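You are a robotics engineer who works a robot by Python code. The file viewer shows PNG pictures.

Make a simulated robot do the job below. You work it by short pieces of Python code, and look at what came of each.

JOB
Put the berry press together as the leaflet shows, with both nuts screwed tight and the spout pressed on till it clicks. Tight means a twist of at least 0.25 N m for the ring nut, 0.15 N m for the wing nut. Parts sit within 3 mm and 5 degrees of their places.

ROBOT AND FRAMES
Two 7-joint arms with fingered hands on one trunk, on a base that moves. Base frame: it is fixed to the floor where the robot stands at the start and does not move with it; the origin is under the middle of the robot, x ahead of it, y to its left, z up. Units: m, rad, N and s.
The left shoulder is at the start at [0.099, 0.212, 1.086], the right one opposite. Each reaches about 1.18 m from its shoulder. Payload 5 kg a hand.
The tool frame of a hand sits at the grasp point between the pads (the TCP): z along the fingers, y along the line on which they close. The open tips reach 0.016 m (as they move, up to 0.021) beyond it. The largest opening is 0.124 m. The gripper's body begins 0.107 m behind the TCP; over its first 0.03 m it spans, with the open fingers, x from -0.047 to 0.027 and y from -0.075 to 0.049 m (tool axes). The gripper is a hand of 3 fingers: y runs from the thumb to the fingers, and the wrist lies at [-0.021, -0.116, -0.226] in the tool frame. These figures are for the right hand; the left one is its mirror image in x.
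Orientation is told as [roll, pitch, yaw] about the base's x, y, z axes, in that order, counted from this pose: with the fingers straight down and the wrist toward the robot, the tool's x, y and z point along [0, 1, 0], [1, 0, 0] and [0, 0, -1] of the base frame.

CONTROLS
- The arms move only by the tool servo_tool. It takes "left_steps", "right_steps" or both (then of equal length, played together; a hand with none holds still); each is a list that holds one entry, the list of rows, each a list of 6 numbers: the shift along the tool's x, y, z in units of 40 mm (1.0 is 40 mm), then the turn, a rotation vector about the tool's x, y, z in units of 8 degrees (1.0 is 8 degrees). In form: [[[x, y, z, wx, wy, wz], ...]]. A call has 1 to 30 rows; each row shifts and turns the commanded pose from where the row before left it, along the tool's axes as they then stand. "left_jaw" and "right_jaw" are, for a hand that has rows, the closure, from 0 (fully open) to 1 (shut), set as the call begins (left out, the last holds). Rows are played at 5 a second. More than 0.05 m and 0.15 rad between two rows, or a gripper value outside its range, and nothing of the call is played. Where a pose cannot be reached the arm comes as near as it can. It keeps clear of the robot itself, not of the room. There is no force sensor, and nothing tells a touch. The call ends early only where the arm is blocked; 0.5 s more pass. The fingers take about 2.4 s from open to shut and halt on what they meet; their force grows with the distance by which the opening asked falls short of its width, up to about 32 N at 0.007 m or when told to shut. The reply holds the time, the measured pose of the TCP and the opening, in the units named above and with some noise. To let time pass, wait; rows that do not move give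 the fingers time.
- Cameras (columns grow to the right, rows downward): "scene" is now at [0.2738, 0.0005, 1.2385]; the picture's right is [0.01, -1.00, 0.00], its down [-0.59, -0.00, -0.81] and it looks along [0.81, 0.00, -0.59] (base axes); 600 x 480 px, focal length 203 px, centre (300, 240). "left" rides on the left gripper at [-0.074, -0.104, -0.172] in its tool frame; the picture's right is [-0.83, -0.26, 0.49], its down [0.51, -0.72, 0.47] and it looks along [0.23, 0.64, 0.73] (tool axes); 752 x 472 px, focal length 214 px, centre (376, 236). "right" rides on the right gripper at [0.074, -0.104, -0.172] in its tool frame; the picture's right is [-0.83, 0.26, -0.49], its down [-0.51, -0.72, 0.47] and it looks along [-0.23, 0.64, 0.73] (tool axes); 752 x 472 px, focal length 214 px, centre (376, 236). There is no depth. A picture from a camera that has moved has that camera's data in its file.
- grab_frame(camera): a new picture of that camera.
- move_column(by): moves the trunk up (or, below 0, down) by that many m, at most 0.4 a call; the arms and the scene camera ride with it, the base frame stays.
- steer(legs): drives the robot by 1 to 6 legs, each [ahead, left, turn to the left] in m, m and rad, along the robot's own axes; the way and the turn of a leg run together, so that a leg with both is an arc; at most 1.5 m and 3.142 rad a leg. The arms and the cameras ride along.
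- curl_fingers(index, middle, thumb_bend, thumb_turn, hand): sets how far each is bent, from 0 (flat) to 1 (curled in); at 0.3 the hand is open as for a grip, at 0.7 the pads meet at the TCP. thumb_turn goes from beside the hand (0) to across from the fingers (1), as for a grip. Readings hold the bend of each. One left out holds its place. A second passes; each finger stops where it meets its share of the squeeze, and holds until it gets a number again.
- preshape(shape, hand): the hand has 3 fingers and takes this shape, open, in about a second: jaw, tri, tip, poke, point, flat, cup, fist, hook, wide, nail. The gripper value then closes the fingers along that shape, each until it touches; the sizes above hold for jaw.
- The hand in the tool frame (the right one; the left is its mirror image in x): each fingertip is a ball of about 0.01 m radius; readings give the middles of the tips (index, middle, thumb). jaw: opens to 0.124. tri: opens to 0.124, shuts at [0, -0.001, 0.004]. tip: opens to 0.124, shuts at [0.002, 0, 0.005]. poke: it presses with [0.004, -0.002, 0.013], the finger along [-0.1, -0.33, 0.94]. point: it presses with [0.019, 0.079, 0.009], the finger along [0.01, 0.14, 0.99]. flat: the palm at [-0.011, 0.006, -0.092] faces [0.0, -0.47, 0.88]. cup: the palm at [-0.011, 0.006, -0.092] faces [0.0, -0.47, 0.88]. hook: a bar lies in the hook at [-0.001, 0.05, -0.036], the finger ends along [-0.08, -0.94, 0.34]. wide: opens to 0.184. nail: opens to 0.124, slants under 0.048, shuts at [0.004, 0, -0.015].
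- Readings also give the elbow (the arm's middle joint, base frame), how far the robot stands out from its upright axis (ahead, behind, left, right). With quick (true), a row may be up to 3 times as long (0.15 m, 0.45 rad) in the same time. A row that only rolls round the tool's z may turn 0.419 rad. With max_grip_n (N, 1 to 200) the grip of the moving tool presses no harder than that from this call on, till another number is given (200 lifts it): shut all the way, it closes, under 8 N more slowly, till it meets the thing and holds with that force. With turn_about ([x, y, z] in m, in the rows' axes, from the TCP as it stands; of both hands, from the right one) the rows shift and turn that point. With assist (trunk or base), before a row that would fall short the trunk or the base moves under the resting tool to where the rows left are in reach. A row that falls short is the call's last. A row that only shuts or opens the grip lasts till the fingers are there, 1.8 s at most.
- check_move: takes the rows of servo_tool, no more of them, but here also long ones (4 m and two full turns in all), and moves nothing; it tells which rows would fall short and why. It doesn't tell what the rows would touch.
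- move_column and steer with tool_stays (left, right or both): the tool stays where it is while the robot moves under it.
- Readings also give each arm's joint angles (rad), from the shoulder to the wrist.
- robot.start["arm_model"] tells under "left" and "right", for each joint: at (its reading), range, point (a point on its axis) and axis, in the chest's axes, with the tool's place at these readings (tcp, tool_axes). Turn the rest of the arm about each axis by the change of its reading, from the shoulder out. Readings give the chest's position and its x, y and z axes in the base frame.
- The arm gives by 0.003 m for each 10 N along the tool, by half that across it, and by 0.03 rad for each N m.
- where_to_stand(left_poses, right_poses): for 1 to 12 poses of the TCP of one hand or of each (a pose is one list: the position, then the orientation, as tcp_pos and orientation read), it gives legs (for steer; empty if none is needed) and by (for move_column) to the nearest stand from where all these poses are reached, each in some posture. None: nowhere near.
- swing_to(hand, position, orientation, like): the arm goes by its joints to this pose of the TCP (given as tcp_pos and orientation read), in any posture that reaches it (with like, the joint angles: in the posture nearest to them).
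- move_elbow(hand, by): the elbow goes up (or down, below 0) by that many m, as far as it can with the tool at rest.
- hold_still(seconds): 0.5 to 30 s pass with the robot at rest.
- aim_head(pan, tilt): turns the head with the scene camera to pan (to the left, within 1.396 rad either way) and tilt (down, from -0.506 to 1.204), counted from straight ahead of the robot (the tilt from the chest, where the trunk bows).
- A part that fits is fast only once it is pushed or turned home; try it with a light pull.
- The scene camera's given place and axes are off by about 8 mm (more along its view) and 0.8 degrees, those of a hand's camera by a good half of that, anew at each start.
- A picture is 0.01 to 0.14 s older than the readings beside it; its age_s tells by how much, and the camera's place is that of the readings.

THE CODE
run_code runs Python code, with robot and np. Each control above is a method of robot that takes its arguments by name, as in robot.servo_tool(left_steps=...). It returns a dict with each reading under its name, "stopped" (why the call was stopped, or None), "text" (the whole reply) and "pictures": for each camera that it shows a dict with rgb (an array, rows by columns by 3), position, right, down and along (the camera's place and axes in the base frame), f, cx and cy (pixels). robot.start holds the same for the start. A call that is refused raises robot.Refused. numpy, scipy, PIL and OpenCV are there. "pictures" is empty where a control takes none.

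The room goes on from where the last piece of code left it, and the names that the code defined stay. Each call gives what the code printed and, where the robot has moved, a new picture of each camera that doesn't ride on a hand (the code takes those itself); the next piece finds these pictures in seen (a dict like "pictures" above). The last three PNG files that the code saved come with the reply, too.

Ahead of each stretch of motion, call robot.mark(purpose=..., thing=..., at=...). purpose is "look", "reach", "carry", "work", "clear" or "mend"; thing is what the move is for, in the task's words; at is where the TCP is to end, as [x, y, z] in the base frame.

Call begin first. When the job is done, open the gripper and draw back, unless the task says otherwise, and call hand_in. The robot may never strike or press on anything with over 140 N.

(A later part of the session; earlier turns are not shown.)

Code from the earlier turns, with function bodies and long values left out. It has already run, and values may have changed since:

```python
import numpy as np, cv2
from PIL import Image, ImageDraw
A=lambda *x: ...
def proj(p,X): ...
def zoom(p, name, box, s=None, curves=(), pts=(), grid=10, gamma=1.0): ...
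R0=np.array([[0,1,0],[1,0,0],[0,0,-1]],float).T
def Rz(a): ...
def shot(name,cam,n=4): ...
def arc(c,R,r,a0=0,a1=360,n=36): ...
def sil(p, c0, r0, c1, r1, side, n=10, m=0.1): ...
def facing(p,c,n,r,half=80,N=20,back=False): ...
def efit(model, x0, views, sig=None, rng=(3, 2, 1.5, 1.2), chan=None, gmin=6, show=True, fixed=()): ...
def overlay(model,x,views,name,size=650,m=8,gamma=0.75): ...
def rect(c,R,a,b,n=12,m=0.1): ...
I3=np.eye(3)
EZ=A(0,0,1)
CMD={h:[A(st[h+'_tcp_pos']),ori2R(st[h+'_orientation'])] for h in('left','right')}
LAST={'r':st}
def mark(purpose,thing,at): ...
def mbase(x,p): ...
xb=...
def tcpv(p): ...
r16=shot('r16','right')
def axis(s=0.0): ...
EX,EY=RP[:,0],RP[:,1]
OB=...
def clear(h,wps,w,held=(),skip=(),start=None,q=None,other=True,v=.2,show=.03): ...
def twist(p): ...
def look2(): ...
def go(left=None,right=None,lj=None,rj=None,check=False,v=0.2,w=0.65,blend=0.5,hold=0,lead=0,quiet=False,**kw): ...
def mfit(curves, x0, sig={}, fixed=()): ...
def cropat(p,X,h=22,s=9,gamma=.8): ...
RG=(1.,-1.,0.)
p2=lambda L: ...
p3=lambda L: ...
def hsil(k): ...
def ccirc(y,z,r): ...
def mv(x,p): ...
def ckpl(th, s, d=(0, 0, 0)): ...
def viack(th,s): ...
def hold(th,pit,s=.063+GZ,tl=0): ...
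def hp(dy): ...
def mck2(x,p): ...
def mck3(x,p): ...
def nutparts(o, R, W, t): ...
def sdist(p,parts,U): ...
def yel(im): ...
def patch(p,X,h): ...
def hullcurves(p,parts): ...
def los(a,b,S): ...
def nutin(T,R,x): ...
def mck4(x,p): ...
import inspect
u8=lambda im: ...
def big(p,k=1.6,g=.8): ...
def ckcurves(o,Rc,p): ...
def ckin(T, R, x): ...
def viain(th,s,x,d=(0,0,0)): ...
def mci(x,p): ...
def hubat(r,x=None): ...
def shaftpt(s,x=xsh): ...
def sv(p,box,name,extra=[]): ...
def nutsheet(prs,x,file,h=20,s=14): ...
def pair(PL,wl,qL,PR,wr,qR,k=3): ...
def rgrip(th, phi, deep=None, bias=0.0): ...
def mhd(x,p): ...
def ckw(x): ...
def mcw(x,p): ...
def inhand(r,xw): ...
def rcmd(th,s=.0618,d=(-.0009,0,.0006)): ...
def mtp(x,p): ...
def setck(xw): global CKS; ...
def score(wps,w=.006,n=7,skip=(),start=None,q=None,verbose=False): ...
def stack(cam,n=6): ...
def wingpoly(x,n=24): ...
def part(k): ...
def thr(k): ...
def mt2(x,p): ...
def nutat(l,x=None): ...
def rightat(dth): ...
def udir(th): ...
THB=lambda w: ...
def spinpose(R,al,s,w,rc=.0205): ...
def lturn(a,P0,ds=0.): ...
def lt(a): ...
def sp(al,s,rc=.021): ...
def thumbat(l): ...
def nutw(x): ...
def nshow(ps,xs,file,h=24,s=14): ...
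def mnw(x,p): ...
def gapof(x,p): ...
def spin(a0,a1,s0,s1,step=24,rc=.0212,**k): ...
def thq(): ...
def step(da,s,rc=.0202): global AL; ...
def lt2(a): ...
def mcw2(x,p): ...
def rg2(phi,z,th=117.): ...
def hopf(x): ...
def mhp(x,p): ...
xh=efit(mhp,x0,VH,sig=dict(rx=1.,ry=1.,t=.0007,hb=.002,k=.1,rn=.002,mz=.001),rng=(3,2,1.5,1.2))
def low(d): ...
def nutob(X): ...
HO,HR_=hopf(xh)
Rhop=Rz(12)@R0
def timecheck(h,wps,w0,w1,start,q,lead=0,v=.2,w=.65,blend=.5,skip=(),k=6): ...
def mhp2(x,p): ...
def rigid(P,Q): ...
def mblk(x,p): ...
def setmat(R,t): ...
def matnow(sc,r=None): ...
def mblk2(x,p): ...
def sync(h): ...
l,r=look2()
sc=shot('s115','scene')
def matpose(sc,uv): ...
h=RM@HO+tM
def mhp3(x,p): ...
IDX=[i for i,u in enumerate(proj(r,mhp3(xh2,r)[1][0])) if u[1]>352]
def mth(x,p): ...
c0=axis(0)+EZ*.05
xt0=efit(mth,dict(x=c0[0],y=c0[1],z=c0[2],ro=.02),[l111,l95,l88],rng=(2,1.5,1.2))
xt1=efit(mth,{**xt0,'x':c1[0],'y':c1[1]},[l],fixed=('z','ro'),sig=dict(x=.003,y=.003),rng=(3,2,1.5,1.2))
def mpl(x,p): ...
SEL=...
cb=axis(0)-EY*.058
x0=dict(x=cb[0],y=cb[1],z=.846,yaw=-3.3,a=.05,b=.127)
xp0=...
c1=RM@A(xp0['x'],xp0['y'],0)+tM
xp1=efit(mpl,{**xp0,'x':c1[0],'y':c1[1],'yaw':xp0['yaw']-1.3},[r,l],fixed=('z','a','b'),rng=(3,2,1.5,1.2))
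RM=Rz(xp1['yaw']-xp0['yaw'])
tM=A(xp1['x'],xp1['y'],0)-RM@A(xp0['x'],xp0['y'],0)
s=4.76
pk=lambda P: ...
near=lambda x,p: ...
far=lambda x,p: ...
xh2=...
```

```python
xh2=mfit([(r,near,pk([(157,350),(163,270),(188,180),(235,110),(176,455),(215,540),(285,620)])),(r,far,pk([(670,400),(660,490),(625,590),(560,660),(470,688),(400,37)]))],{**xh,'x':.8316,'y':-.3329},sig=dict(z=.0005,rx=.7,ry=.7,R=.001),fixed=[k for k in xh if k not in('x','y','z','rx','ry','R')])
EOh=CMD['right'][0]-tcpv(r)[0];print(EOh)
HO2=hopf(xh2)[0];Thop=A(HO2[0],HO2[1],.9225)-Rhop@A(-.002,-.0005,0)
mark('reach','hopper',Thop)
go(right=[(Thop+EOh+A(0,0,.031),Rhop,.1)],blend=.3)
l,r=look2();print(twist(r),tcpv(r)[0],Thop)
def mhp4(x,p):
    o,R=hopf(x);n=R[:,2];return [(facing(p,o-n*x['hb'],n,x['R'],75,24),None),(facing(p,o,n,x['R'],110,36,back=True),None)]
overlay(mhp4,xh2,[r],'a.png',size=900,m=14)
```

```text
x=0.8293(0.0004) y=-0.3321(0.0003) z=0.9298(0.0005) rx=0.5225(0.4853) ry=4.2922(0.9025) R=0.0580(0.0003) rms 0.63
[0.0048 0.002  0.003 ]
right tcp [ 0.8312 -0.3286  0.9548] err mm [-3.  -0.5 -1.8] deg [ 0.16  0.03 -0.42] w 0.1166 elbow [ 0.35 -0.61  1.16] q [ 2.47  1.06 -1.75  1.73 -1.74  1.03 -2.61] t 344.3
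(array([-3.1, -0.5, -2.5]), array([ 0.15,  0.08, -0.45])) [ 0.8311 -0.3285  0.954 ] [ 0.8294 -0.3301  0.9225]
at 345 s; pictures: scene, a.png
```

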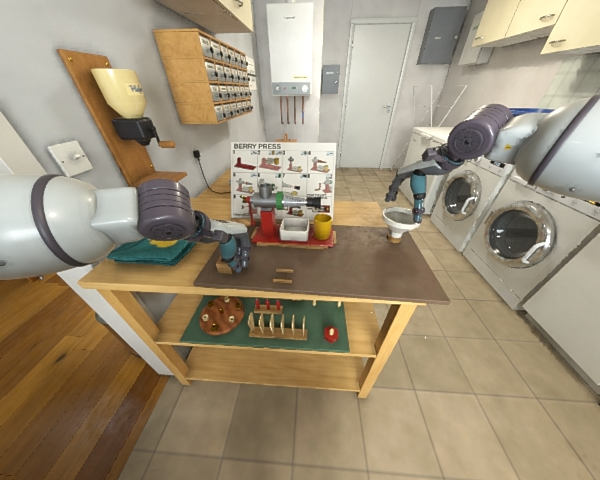

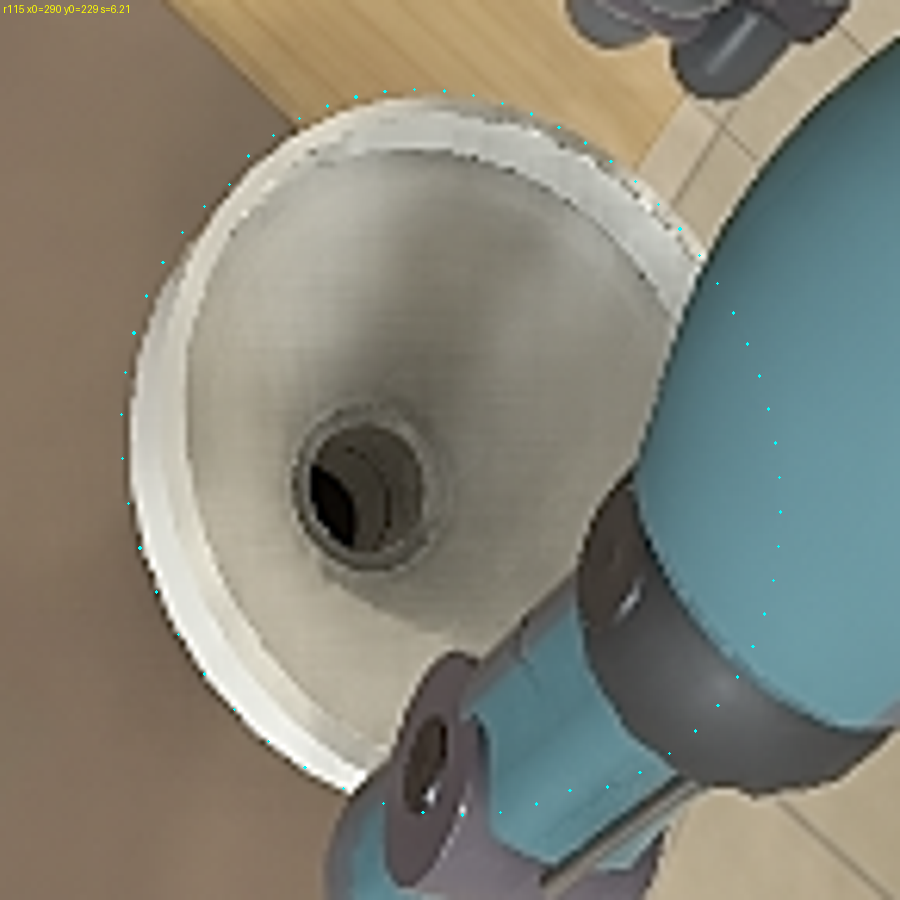

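```python
r114_=globals()['r114'];rH=r
pk2=lambda P:[(290+u/6.21,229+v/6.21) for u,v in P]
c114=[(r114_,near,pk([(157,350),(163,270),(188,180),(235,110),(176,455),(215,540),(285,620)])),(r114_,far,pk([(670,400),(660,490),(625,590),(560,660),(470,688),(400,37)]))]
c115=[(r,near,pk2([(130,440),(137,360),(165,283),(136,520),(165,610),(215,687),(290,760),(345,792)])),(r,far,pk2([(225,198),(300,128),(370,101),(430,97),(510,112),(600,160),(690,240)]))]
fx=[k for k in xh if k not in('x','y','z','rx','ry','R','hb')]
for cs in(c115,c114,c114+c115): xh3=mfit(cs,{**xh,'x':.8316,'y':-.3329},sig=dict(z=.0007,rx=1,ry=1,R=.001,hb=.001),fixed=fx)
overlay(mhp4,xh3,[r114_,r],'a.png',size=800,m=14)
print(r114_['e'].round(4),r['e'].round(4))
```

```text
x=0.8282(0.0006) y=-0.3330(0.0004) z=0.9297(0.0007) rx=0.5533(0.6887) ry=2.5010(0.9579) R=0.0572(0.0004) hb=0.0166(0.0010) rms 0.28
x=0.8290(0.0005) y=-0.3314(0.0006) z=0.9298(0.0007) rx=-0.3026(0.6451) ry=5.2880(0.7395) R=0.0580(0.0003) hb=0.0153(0.0013) rms 0.52
x=0.8301(0.0006) y=-0.3338(0.0004) z=0.9274(0.0010) rx=0.2845(0.3905) ry=3.8501(0.5525) R=0.0583(0.0004) hb=0.0175(0.0008) rms 0.54
[ 0.0007 -0.0004 -0.0008 -0.0014  0.0004 -0.0017] [ 0.0001  0.0004 -0.0007 -0.0003  0.0009 -0.0003]
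at 345 s; pictures: a.png
```

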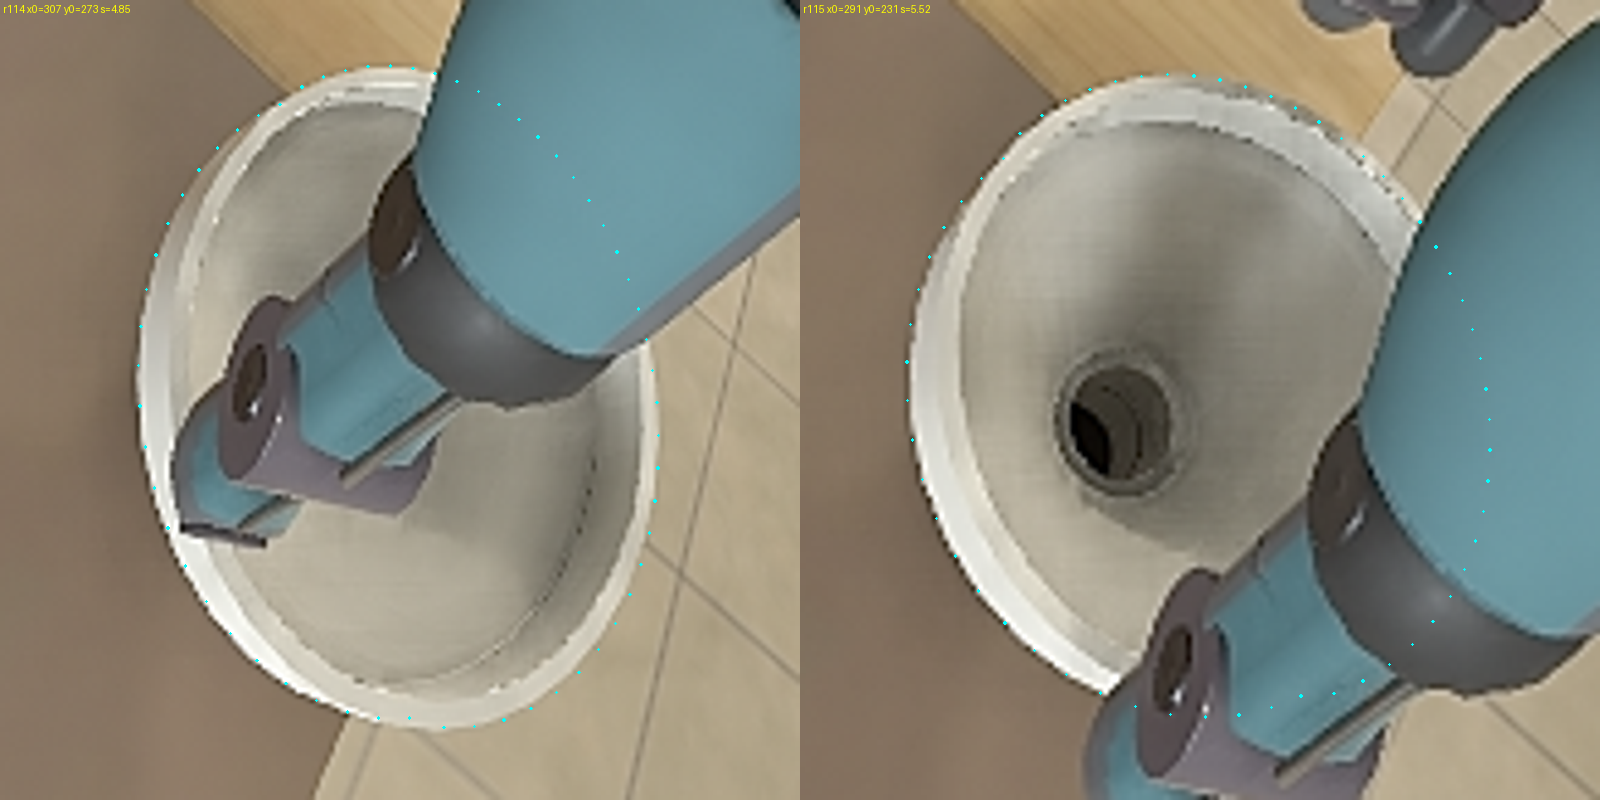

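```python
near=lambda x,p:facing(p,hopf(x)[0]-hopf(x)[1][:,2]*x['hb'],hopf(x)[1][:,2],x['Rb'],120,80)
far=lambda x,p:arc(*hopf(x),x['R'],0,360,120)
hole=lambda x,p:arc(hopf(x)[0]-hopf(x)[1][:,2]*x['hh'],hopf(x)[1],x['rh'],0,360,60)
c114=[(r114_,near,pk([(157,350),(163,270),(188,180),(176,455),(215,540)])),(r114_,far,pk([(670,400),(660,490),(625,590),(560,660),(470,688),(400,37),(300,62),(360,668)]))]
c115=[(r,near,pk2([(130,440),(137,360),(136,520),(165,610),(215,687),(290,760)])),(r,far,pk2([(225,198),(300,128),(370,101),(430,97),(510,112),(600,160),(690,240)])),
 (r,hole,pk2([(292,480),(305,435),(360,404),(410,420),(437,470),(432,530),(380,570),(335,560),(303,525)]))]
x0={**xh,'x':.8316,'y':-.3329,'Rb':.0573,'hh':.056,'rh':.0165}
xh3=mfit(c114+c115,x0,sig=dict(z=.0007,rx=1.5,ry=1.5,R=.002,Rb=.002,hb=.001,hh=.002,rh=.001),fixed=[k for k in xh if k not in('x','y','z','rx','ry','R','hb')])
def mhp5(x,p):
    return [near(x,p)[::3],far(x,p)[::2],hole(x,p)[::3]]
overlay(mhp5,xh3,[r114_,r],'a.png',size=800,m=14)
Image.fromarray(np.hstack([cropat(l76,HO-A(0,0,.03),h=70,s=6,gamma=1.6),cropat(r16,HO-A(0,0,.03),h=70,s=6,gamma=1.6)])).save('b.png')
```

```text
x=0.8285(0.0005) y=-0.3329(0.0004) z=0.9282(0.0008) rx=0.4223(0.4359) ry=1.8780(0.5155) R=0.0581(0.0004) hb=0.0176(0.0009) Rb=0.0568(0.0005) hh=0.0524(0.0008) rh=0.0157(0.0002) rms 0.54
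at 345 s; pictures: a.png, b.png
```

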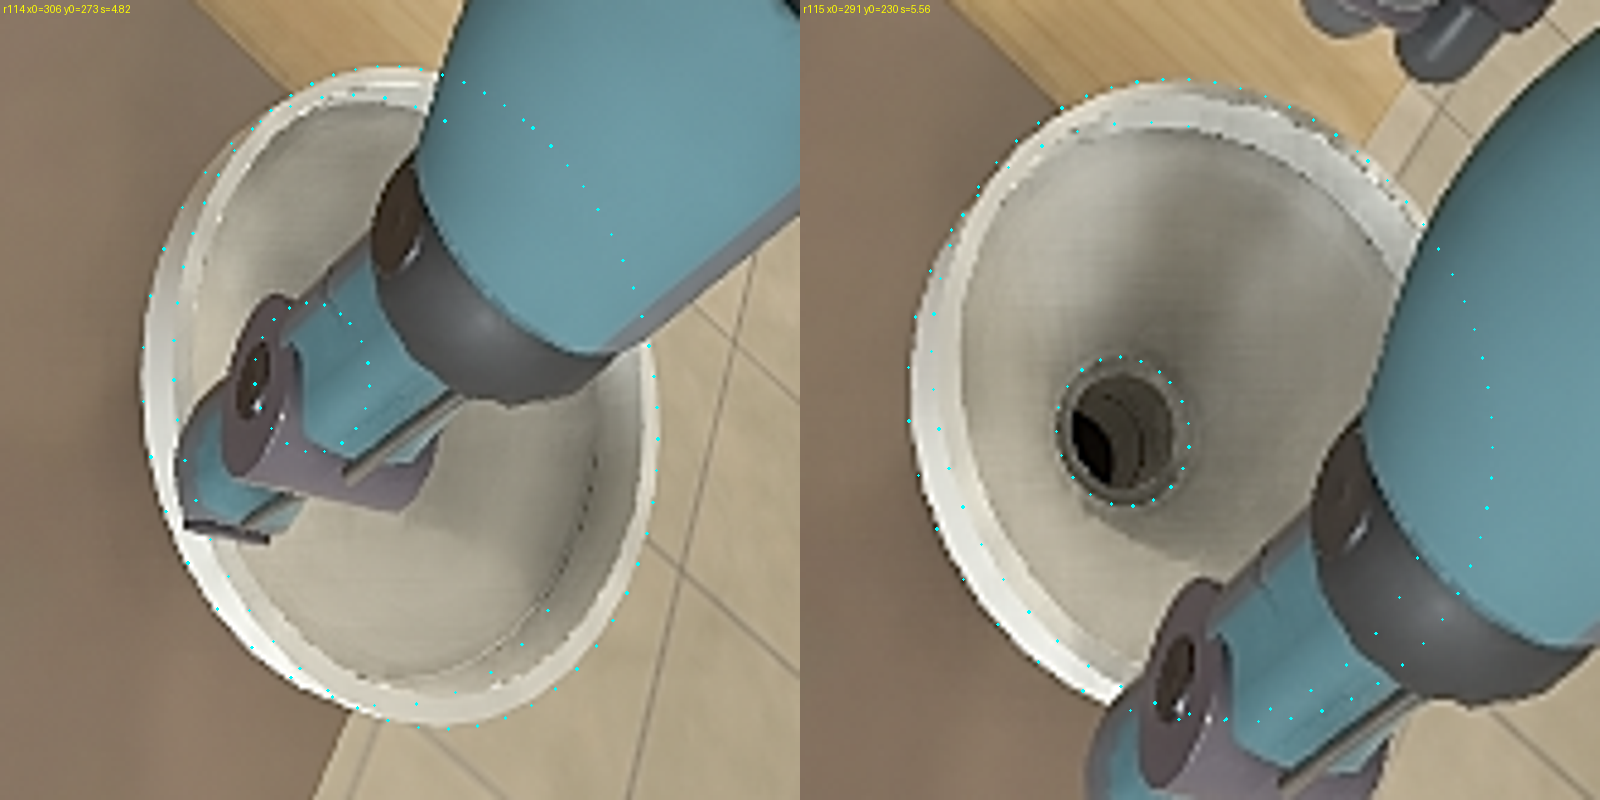

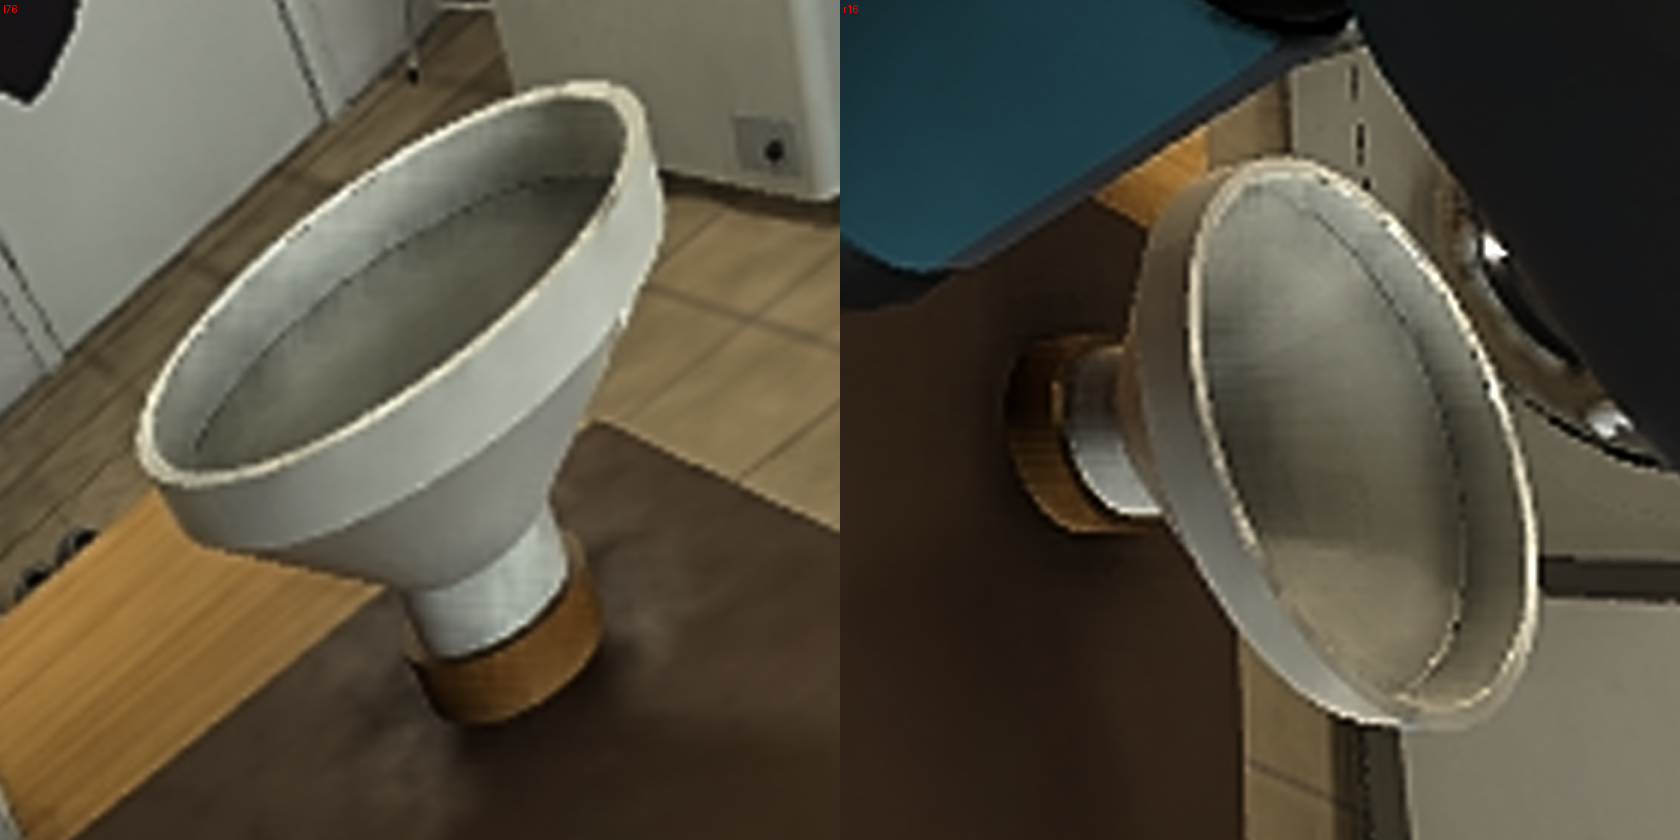

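```python
EOh=CMD['right'][0]-tcpv(r)[0];Thop=A(.829,-.333,.9235)-Rhop@A(-.002,-.001,0)
go(right=[(Thop+EOh+A(0,0,.022),Rhop,.04),(Thop+EOh,Rhop,.04)],blend=.2)
l,r=look2();print(tcpv(r)[0],Thop,LAST['r']['right_fingertips']);rG0=r
overlay(mhp5,xh3,[r],'a.png',size=900,m=24)
```

```text
right tcp [ 0.8295 -0.3311  0.9222] err mm [-3.2 -0.7 -3.9] deg [ 0.1   0.07 -0.35] w 0.1166 elbow [ 0.35 -0.61  1.15] q [ 2.46  1.07 -1.79  1.74 -1.77  0.99 -2.59] t 348.1
[ 0.8299 -0.3301  0.9225] [ 0.8296 -0.3308  0.9235] [[0.0079, 0.0697, 0.0046], [-0.015, 0.0719, 0.0058], [0.0002, -0.0724, 0.0023]]
at 348 s; pictures: scene, a.png
```

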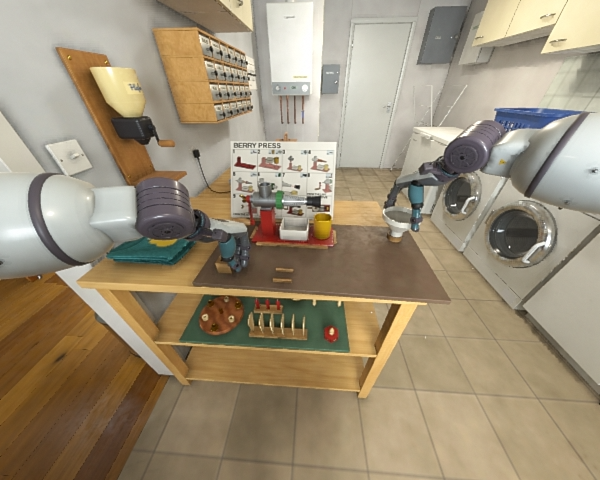

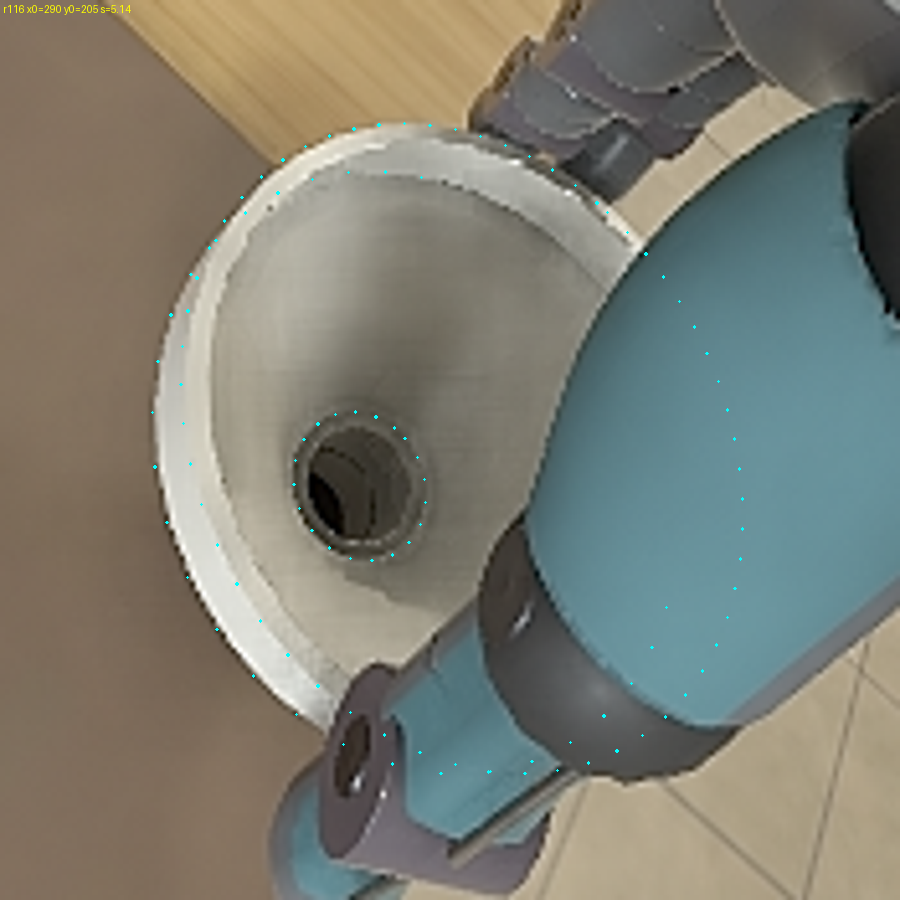

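```python
go(right=[],rj=1,max_grip_n=12,hold=3)
rq=shot('rq','right');print(LAST['r']['right_fingertips'])
mark('carry','hopper',A(.852,.099,1.09))
w_=LAST['r']['right_gripper_width']
if .095<w_<.118:
    go(right=[(CMD['right'][0]+A(0,0,.03),None,.04)],blend=.3)
l,r=look2();print(tcpv(r)[0],LAST['r']['right_fingertips'])
Image.fromarray(np.hstack([zoom(p,'a.png',(305,215,445,385),s=4.2,gamma=.9) for p in(rG0,rq,r)])).save('a.png')
sc=shot('s117','scene');Image.fromarray(np.hstack([cropat(sc,A(.829,-.333,.91),h=30,s=12),cropat(l,A(.829,-.333,.88),h=30,s=12)])).save('b.png')
```

```text
right tcp [ 0.8296 -0.3309  0.9226] err mm [-3.1 -0.4 -3.4] deg [ 0.05  0.07 -0.36] w 0.1107 elbow [ 0.35 -0.61  1.15] q [ 2.46  1.07 -1.79  1.74 -1.77  0.99 -2.59] t 352.0
[[0.0088, 0.0658, 0.0049], [-0.0147, 0.064, 0.0055], [0.0, -0.0654, 0.004]]
right tcp [ 0.8292 -0.3301  0.9516] err mm [-3.5  0.4 -4.5] deg [ 0.23  0.01 -0.43] w 0.1108 elbow [ 0.35 -0.61  1.16] q [ 2.49  1.06 -1.76  1.74 -1.74  1.03 -2.61] t 353.8
[ 0.8292 -0.3302  0.9522] [[0.0088, 0.0658, 0.0049], [-0.0147, 0.064, 0.0055], [-0.0014, -0.0647, 0.0044]]
a.png box (305, 215, 445, 385) scale 4.2
a.png box (305, 215, 445, 385) scale 4.2
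a.png box (305, 215, 445, 385) scale 4.2
at 354 s; pictures: scene, a.png, b.png
```

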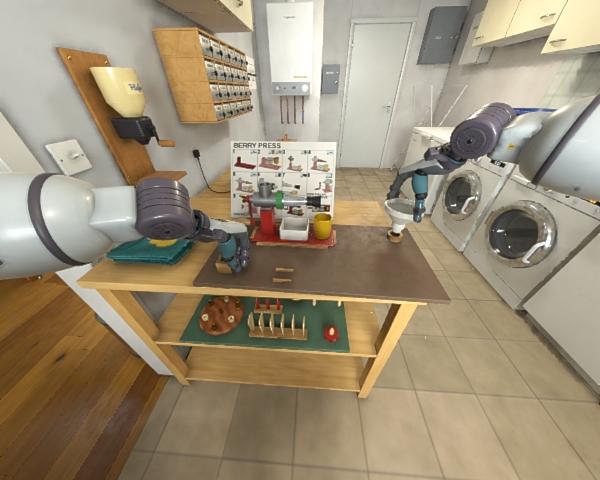

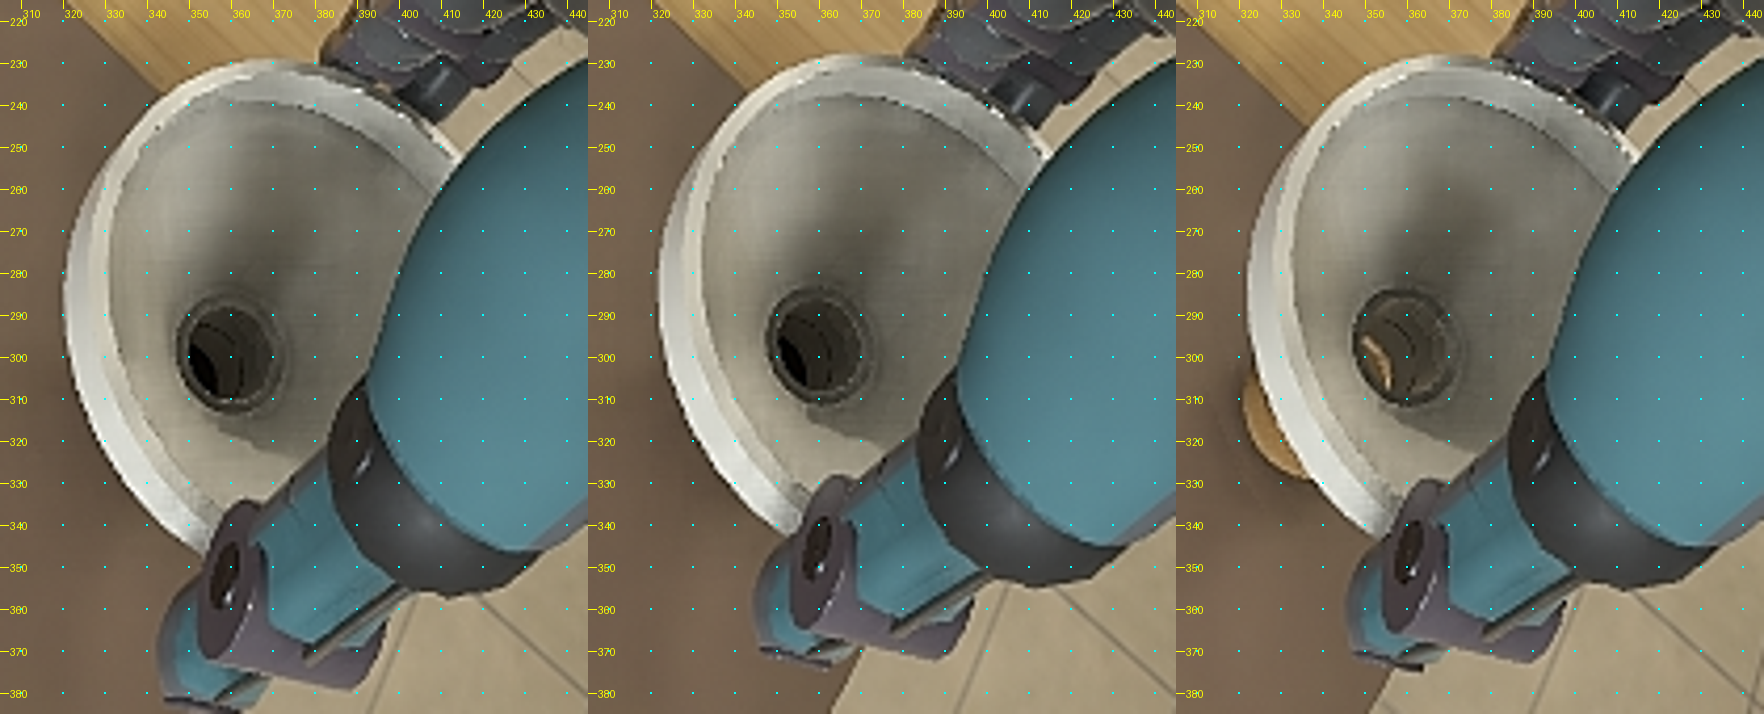

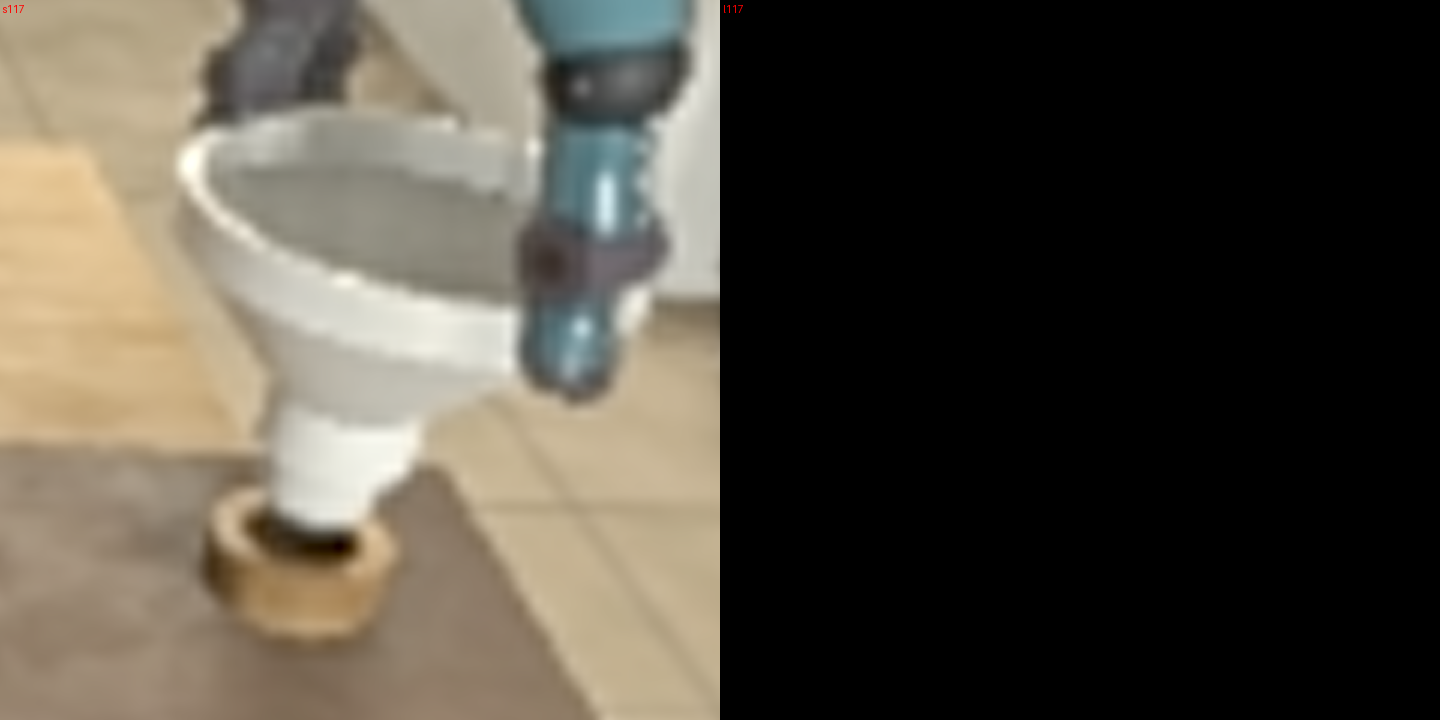

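```python
r117_=r;THR=A(.8515,.099,1.0205)
EOh=CMD['right'][0]-tcpv(r)[0]
Rh2=Rz(15)@R0;hin=A(-.003,0.,0)
Tov=THR+A(0,0,.0865+.014)-Rh2@hin
OB['hopper']=lambda X:np.linalg.norm(X-A(.8316,-.333,.83))-.032
Wc=[(A(.83,-.25,1.06),Rhop,.2),(A(.845,-.02,1.135),Rh2,.22),(Tov+EOh+A(0,-.01,.004),Rh2,.15),(Tov+EOh,Rh2,.05)]
held=[((0,0,.072),.017),((0,0,.045),.03)]+[((.048*np.cos(a),.048*np.sin(a),.003),.013) for a in np.arange(8)*np.pi/4]
clear('right',Wc,.111,held=held,show=.06)
go(right=Wc,check=True)
```

```text
held-hopper 5@0; held-throat 15@39; held-table 30@0; held-spout 38@20; held-barrel 42@39; held-ring 42@32; held-scr 52@31 | ik 0.000 [ 2.64  0.3  -1.66  1.4  -1.65  1.25 -2.25] elbow [ 0.52 -0.32  1.29]
17 rows: every row is in reach
right fingertips at the last pose, as now bent (base frame): [[0.917, 0.125, 1.116], [0.921, 0.1, 1.116], [0.792, 0.082, 1.117]]
at 354 s; pictures: scene
```

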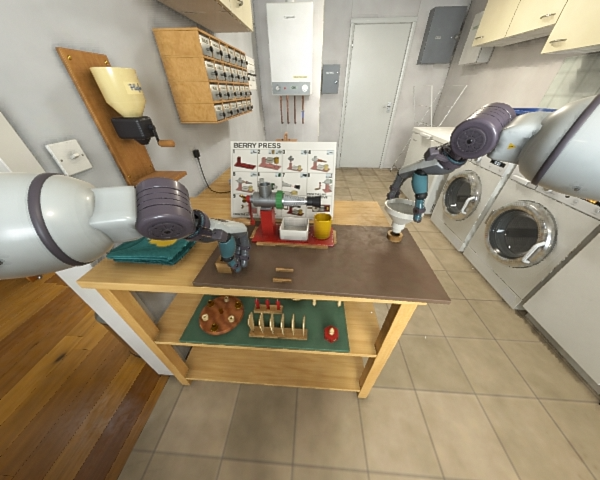

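```python
go(right=[(A(.83,-.3,1.02),Rhop,.15),(A(.84,-.17,1.11),Rhop,.22),(A(.85,.0,1.135),Rh2,.2)])
l,r=look2();print(tcpv(r)[0],twist(r),LAST['r']['right_fingertips']);lA,rA=l,r
Image.fromarray(np.vstack([big(l),big(r)])).save('b.png')
Image.fromarray(np.hstack([cropat(r,THR,h=30,s=12),cropat(l,tcpv(r)[0]-A(0,0,.07),h=40,s=9)])).save('a.png')
```

```text
right tcp [ 0.8473 -0.0007  1.1317] err mm [-2.7 -0.7 -3.3] deg [ 0.06  0.08 -0.34] w 0.1111 elbow [ 0.49 -0.41  1.28] q [ 2.66  0.49 -1.67  1.52 -1.63  1.26 -2.33] t 357.0
[ 0.8475 -0.0009  1.1316] (array([-2.4, -1. , -3.4]), array([ 0.05,  0.08, -0.36])) [[0.0082, 0.0659, 0.0057], [-0.0151, 0.0629, 0.0045], [-0.0004, -0.0645, 0.0036]]
at 357 s; pictures: scene, b.png, a.png
```

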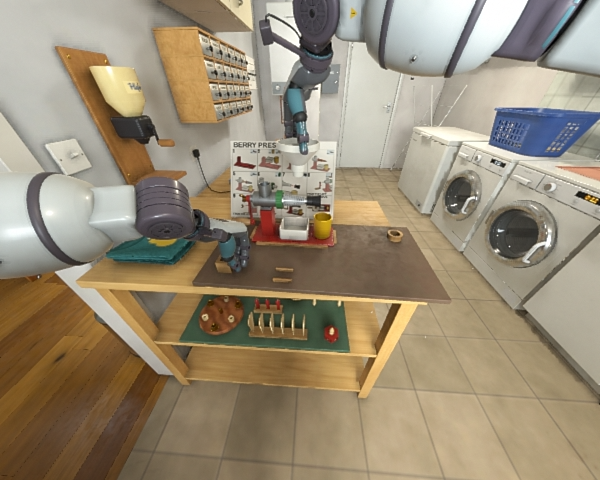

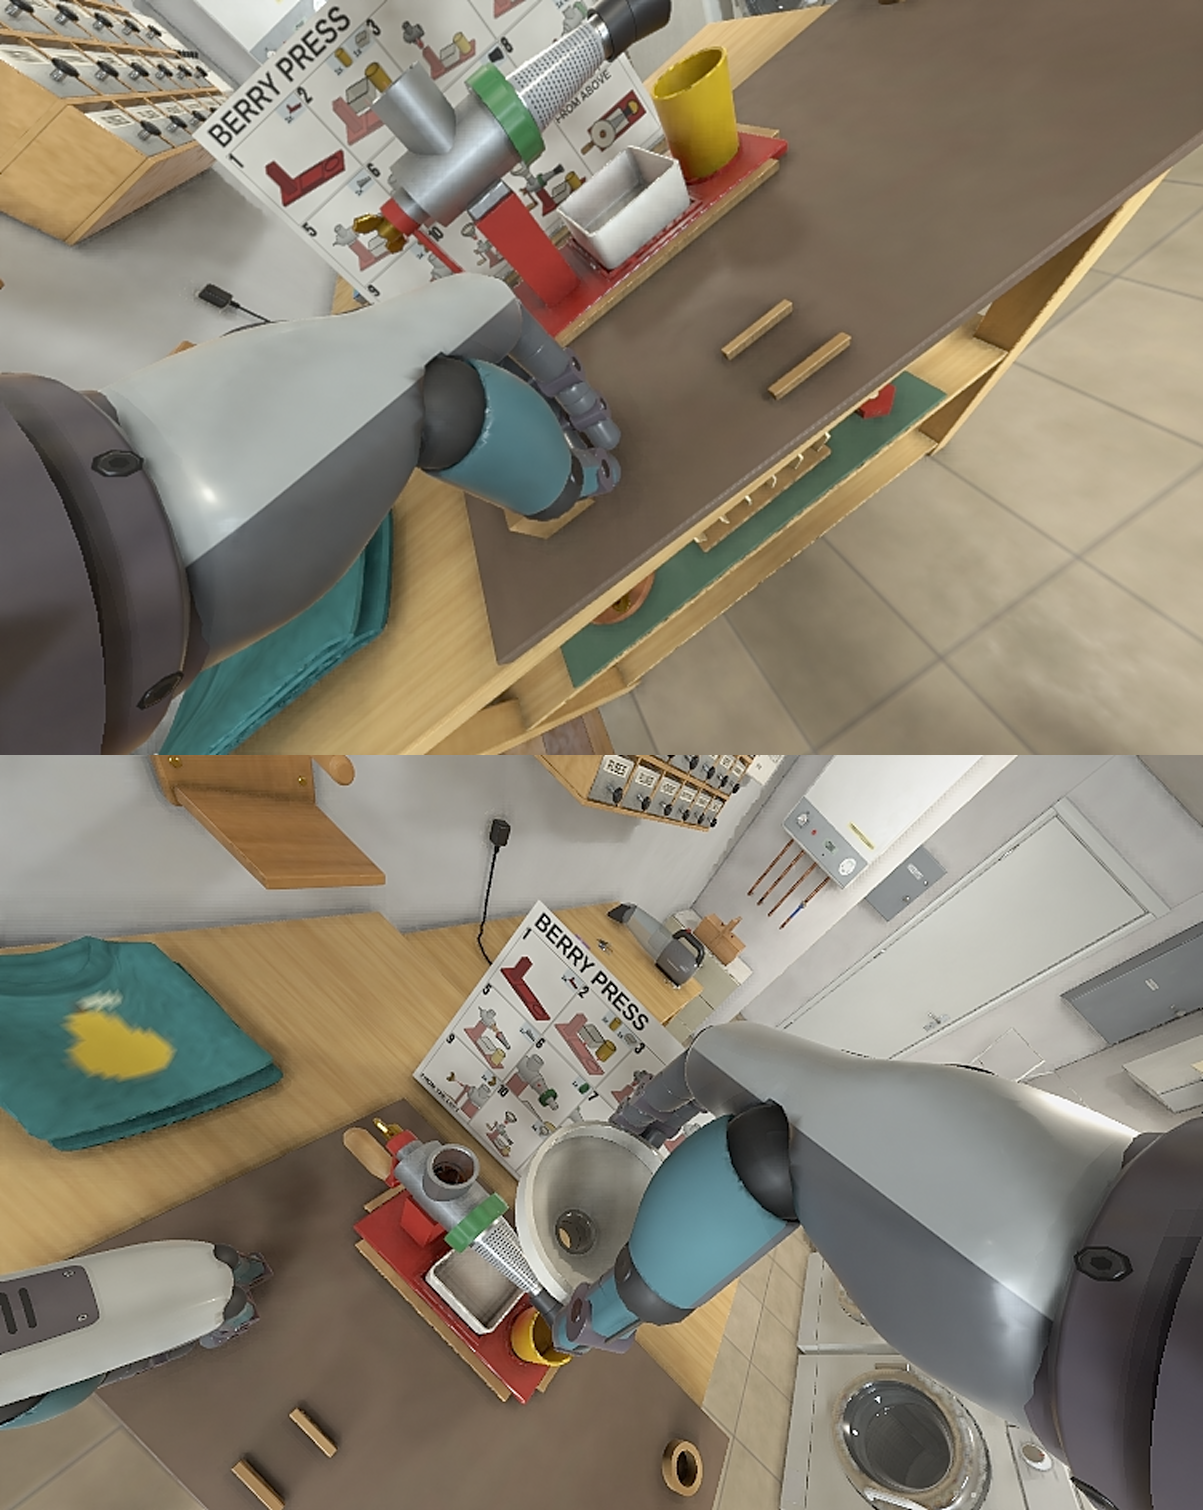

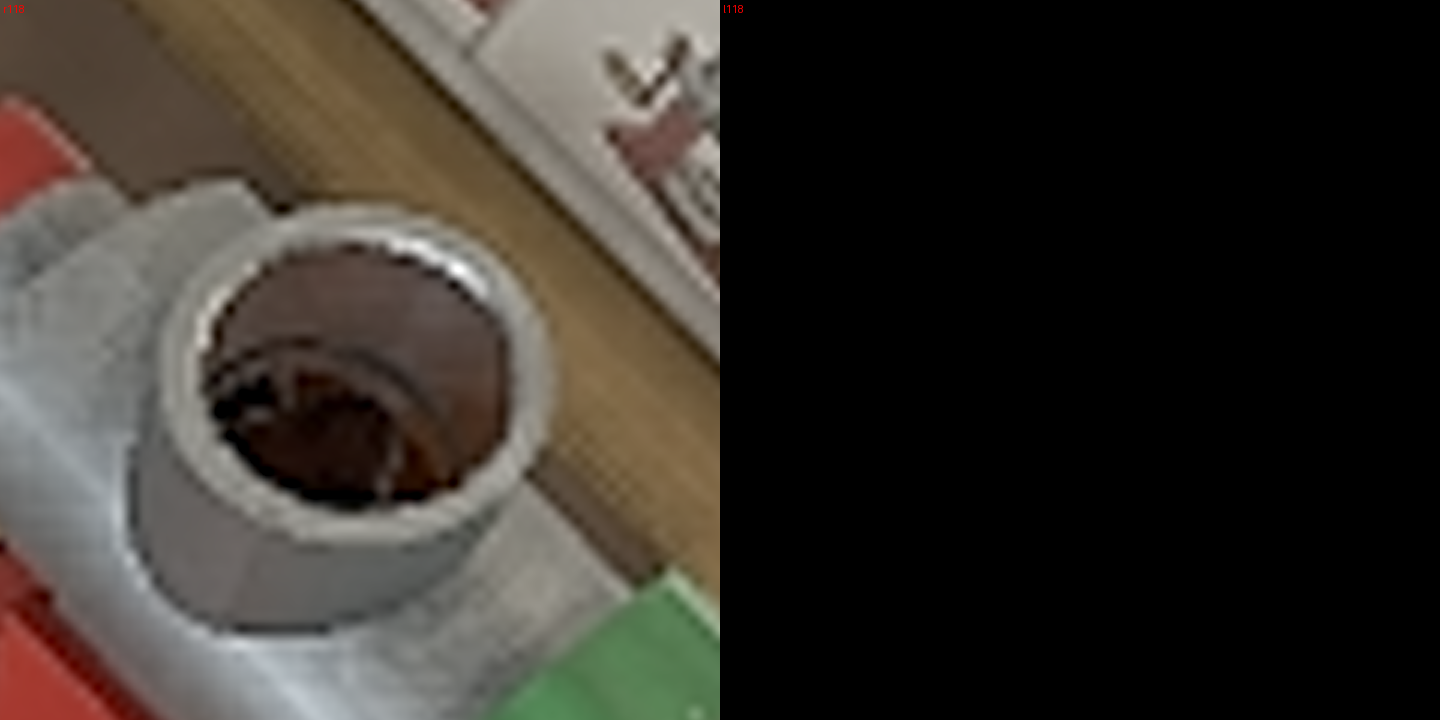

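```python
def mth2(x,p):
    c=A(x['x'],x['y'],x['z'])
    if p['cam']=='right': return [(arc(c,I3,x['ro'],0,360,40),None)]
    return [(sil(p,c-EZ*.003,x['ro'],c-EZ*.018,x['ro'],k,8),None) for k in(1,-1)]+[(facing(p,c,EZ,x['ro'],50,10),None)]
xt2=efit(mth2,dict(x=.8515,y=.099,z=1.0203,ro=.0197),[rA,lA],rng=(1.5,1.2,1.))
overlay(mth2,xt2,[rA,lA],'a.png',size=600)
a=zoom(rA,'b.png',(338,278,378,318),s=20,gamma=.6,grid=5);b=zoom(rA,'b.png',(310,215,440,350),s=800/135+1e-9,gamma=1.3,grid=10)
Image.fromarray(np.hstack([a,b])).save('b.png')
```

```text
x=0.8510(0.0001) y=0.0981(0.0001) z=1.0206(0.0001) ro=0.0199(0.0001) | n 64 med 0.12
b.png box (338, 278, 378, 318) scale 20
b.png box (310, 215, 440, 350) scale 5.926
at 357 s; pictures: a.png, b.png
```

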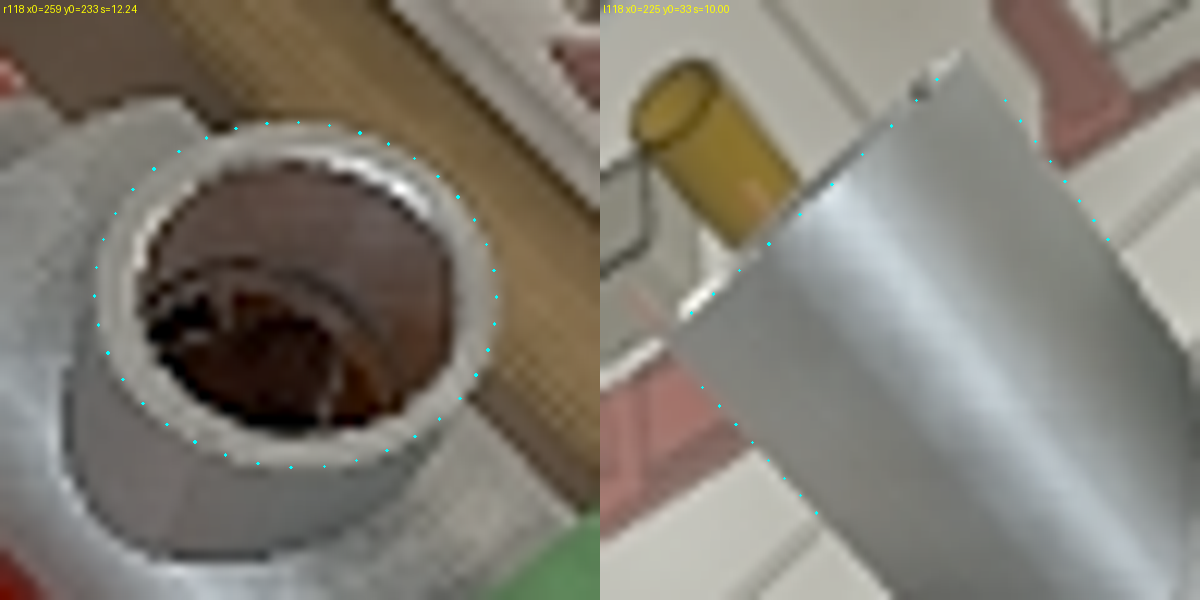

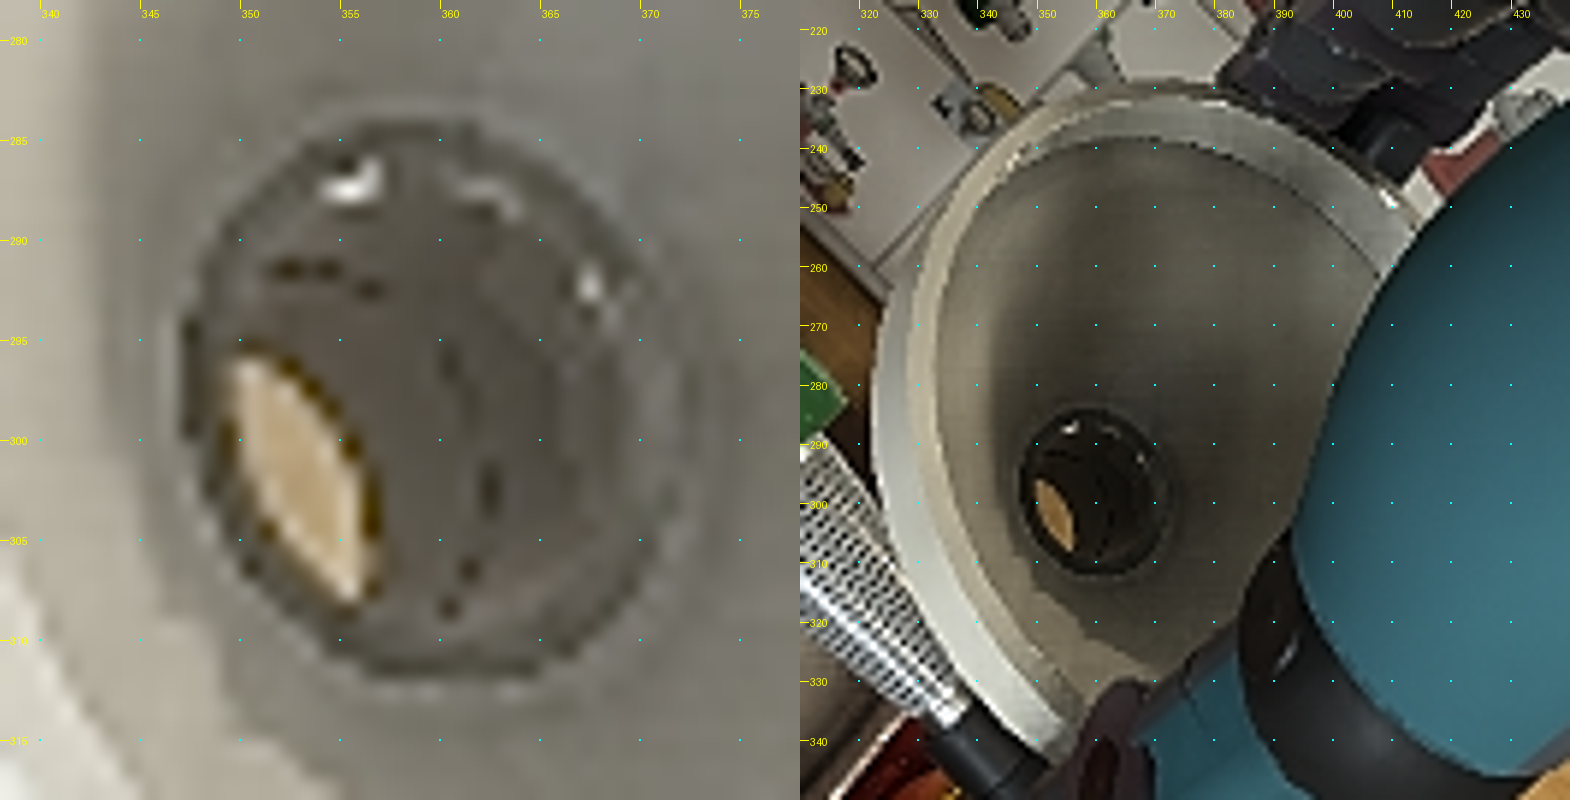

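```python
THR=A(xt2['x'],xt2['y'],xt2['z']);TA,RA=tcpv(rA)
low_=lambda x,p:arc(hopf(x)[0]-hopf(x)[1][:,2]*x['H'],hopf(x)[1],x['ri'],0,360,60)
cA=[(rA,near,[(322,285),(323.5,272),(322.7,298),(327,313),(335,328),(346,340)]),(rA,far,[(336,247),(345,236.5),(357,230.3),(372,229),(388,233),(402,241),(414,252)]),
 (rA,hole,[(347.3,297),(349,289.5),(353,285.7),(359,284),(365,286.5),(370,292),(372.5,299),(371,306.5),(366,311),(360,312),(353.5,309.5),(349.3,304)]),
 (rA,low_,[(350.5,295.6),(353.5,297.7),(355.8,301.3),(356.6,305),(356.3,308)])]
x0={**xh3,'x':TA[0],'y':TA[1]-.002,'z':TA[2]+.007,'rx':0.,'ry':0.,'H':.092,'ri':.0125,'R':.0577,'Rb':.0572,'hh':.054}
xhA=mfit(cA,x0,sig=dict(z=.001,rx=2,ry=2,R=.0005,Rb=.0005,hb=.0005,hh=.002,rh=.001,H=.002,ri=.001),fixed=[k for k in xh if k not in('x','y','z','rx','ry','R','hb')])
o,Rr=hopf(xhA);print('rim in hand',((o-TA)@RA*1000).round(1),'spigot end in hand',((o-Rr[:,2]*.092-TA)@RA*1000).round(1),'axis',(-Rr[:,2]@RA).round(3))
overlay(lambda x,p:mhp5(x,p)+[low_(x,p)[::3]],xhA,[rA],'a.png',size=900,m=10)
```

```text
x=0.8475(0.0008) y=-0.0043(0.0004) z=1.1365(0.0011) rx=1.5809(0.3727) ry=1.4719(0.5236) R=0.0578(0.0004) hb=0.0175(0.0005) Rb=0.0561(0.0005) hh=0.0527(0.0008) rh=0.0154(0.0002) H=0.0876(0.0005) ri=0.0134(0.0005) rms 0.28
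rim in hand [-3.3 -0.9 -4.9] spigot end in hand [-0.4 -2.5 87.1] axis [ 0.032 -0.017  0.999]
at 357 s; pictures: a.png
```

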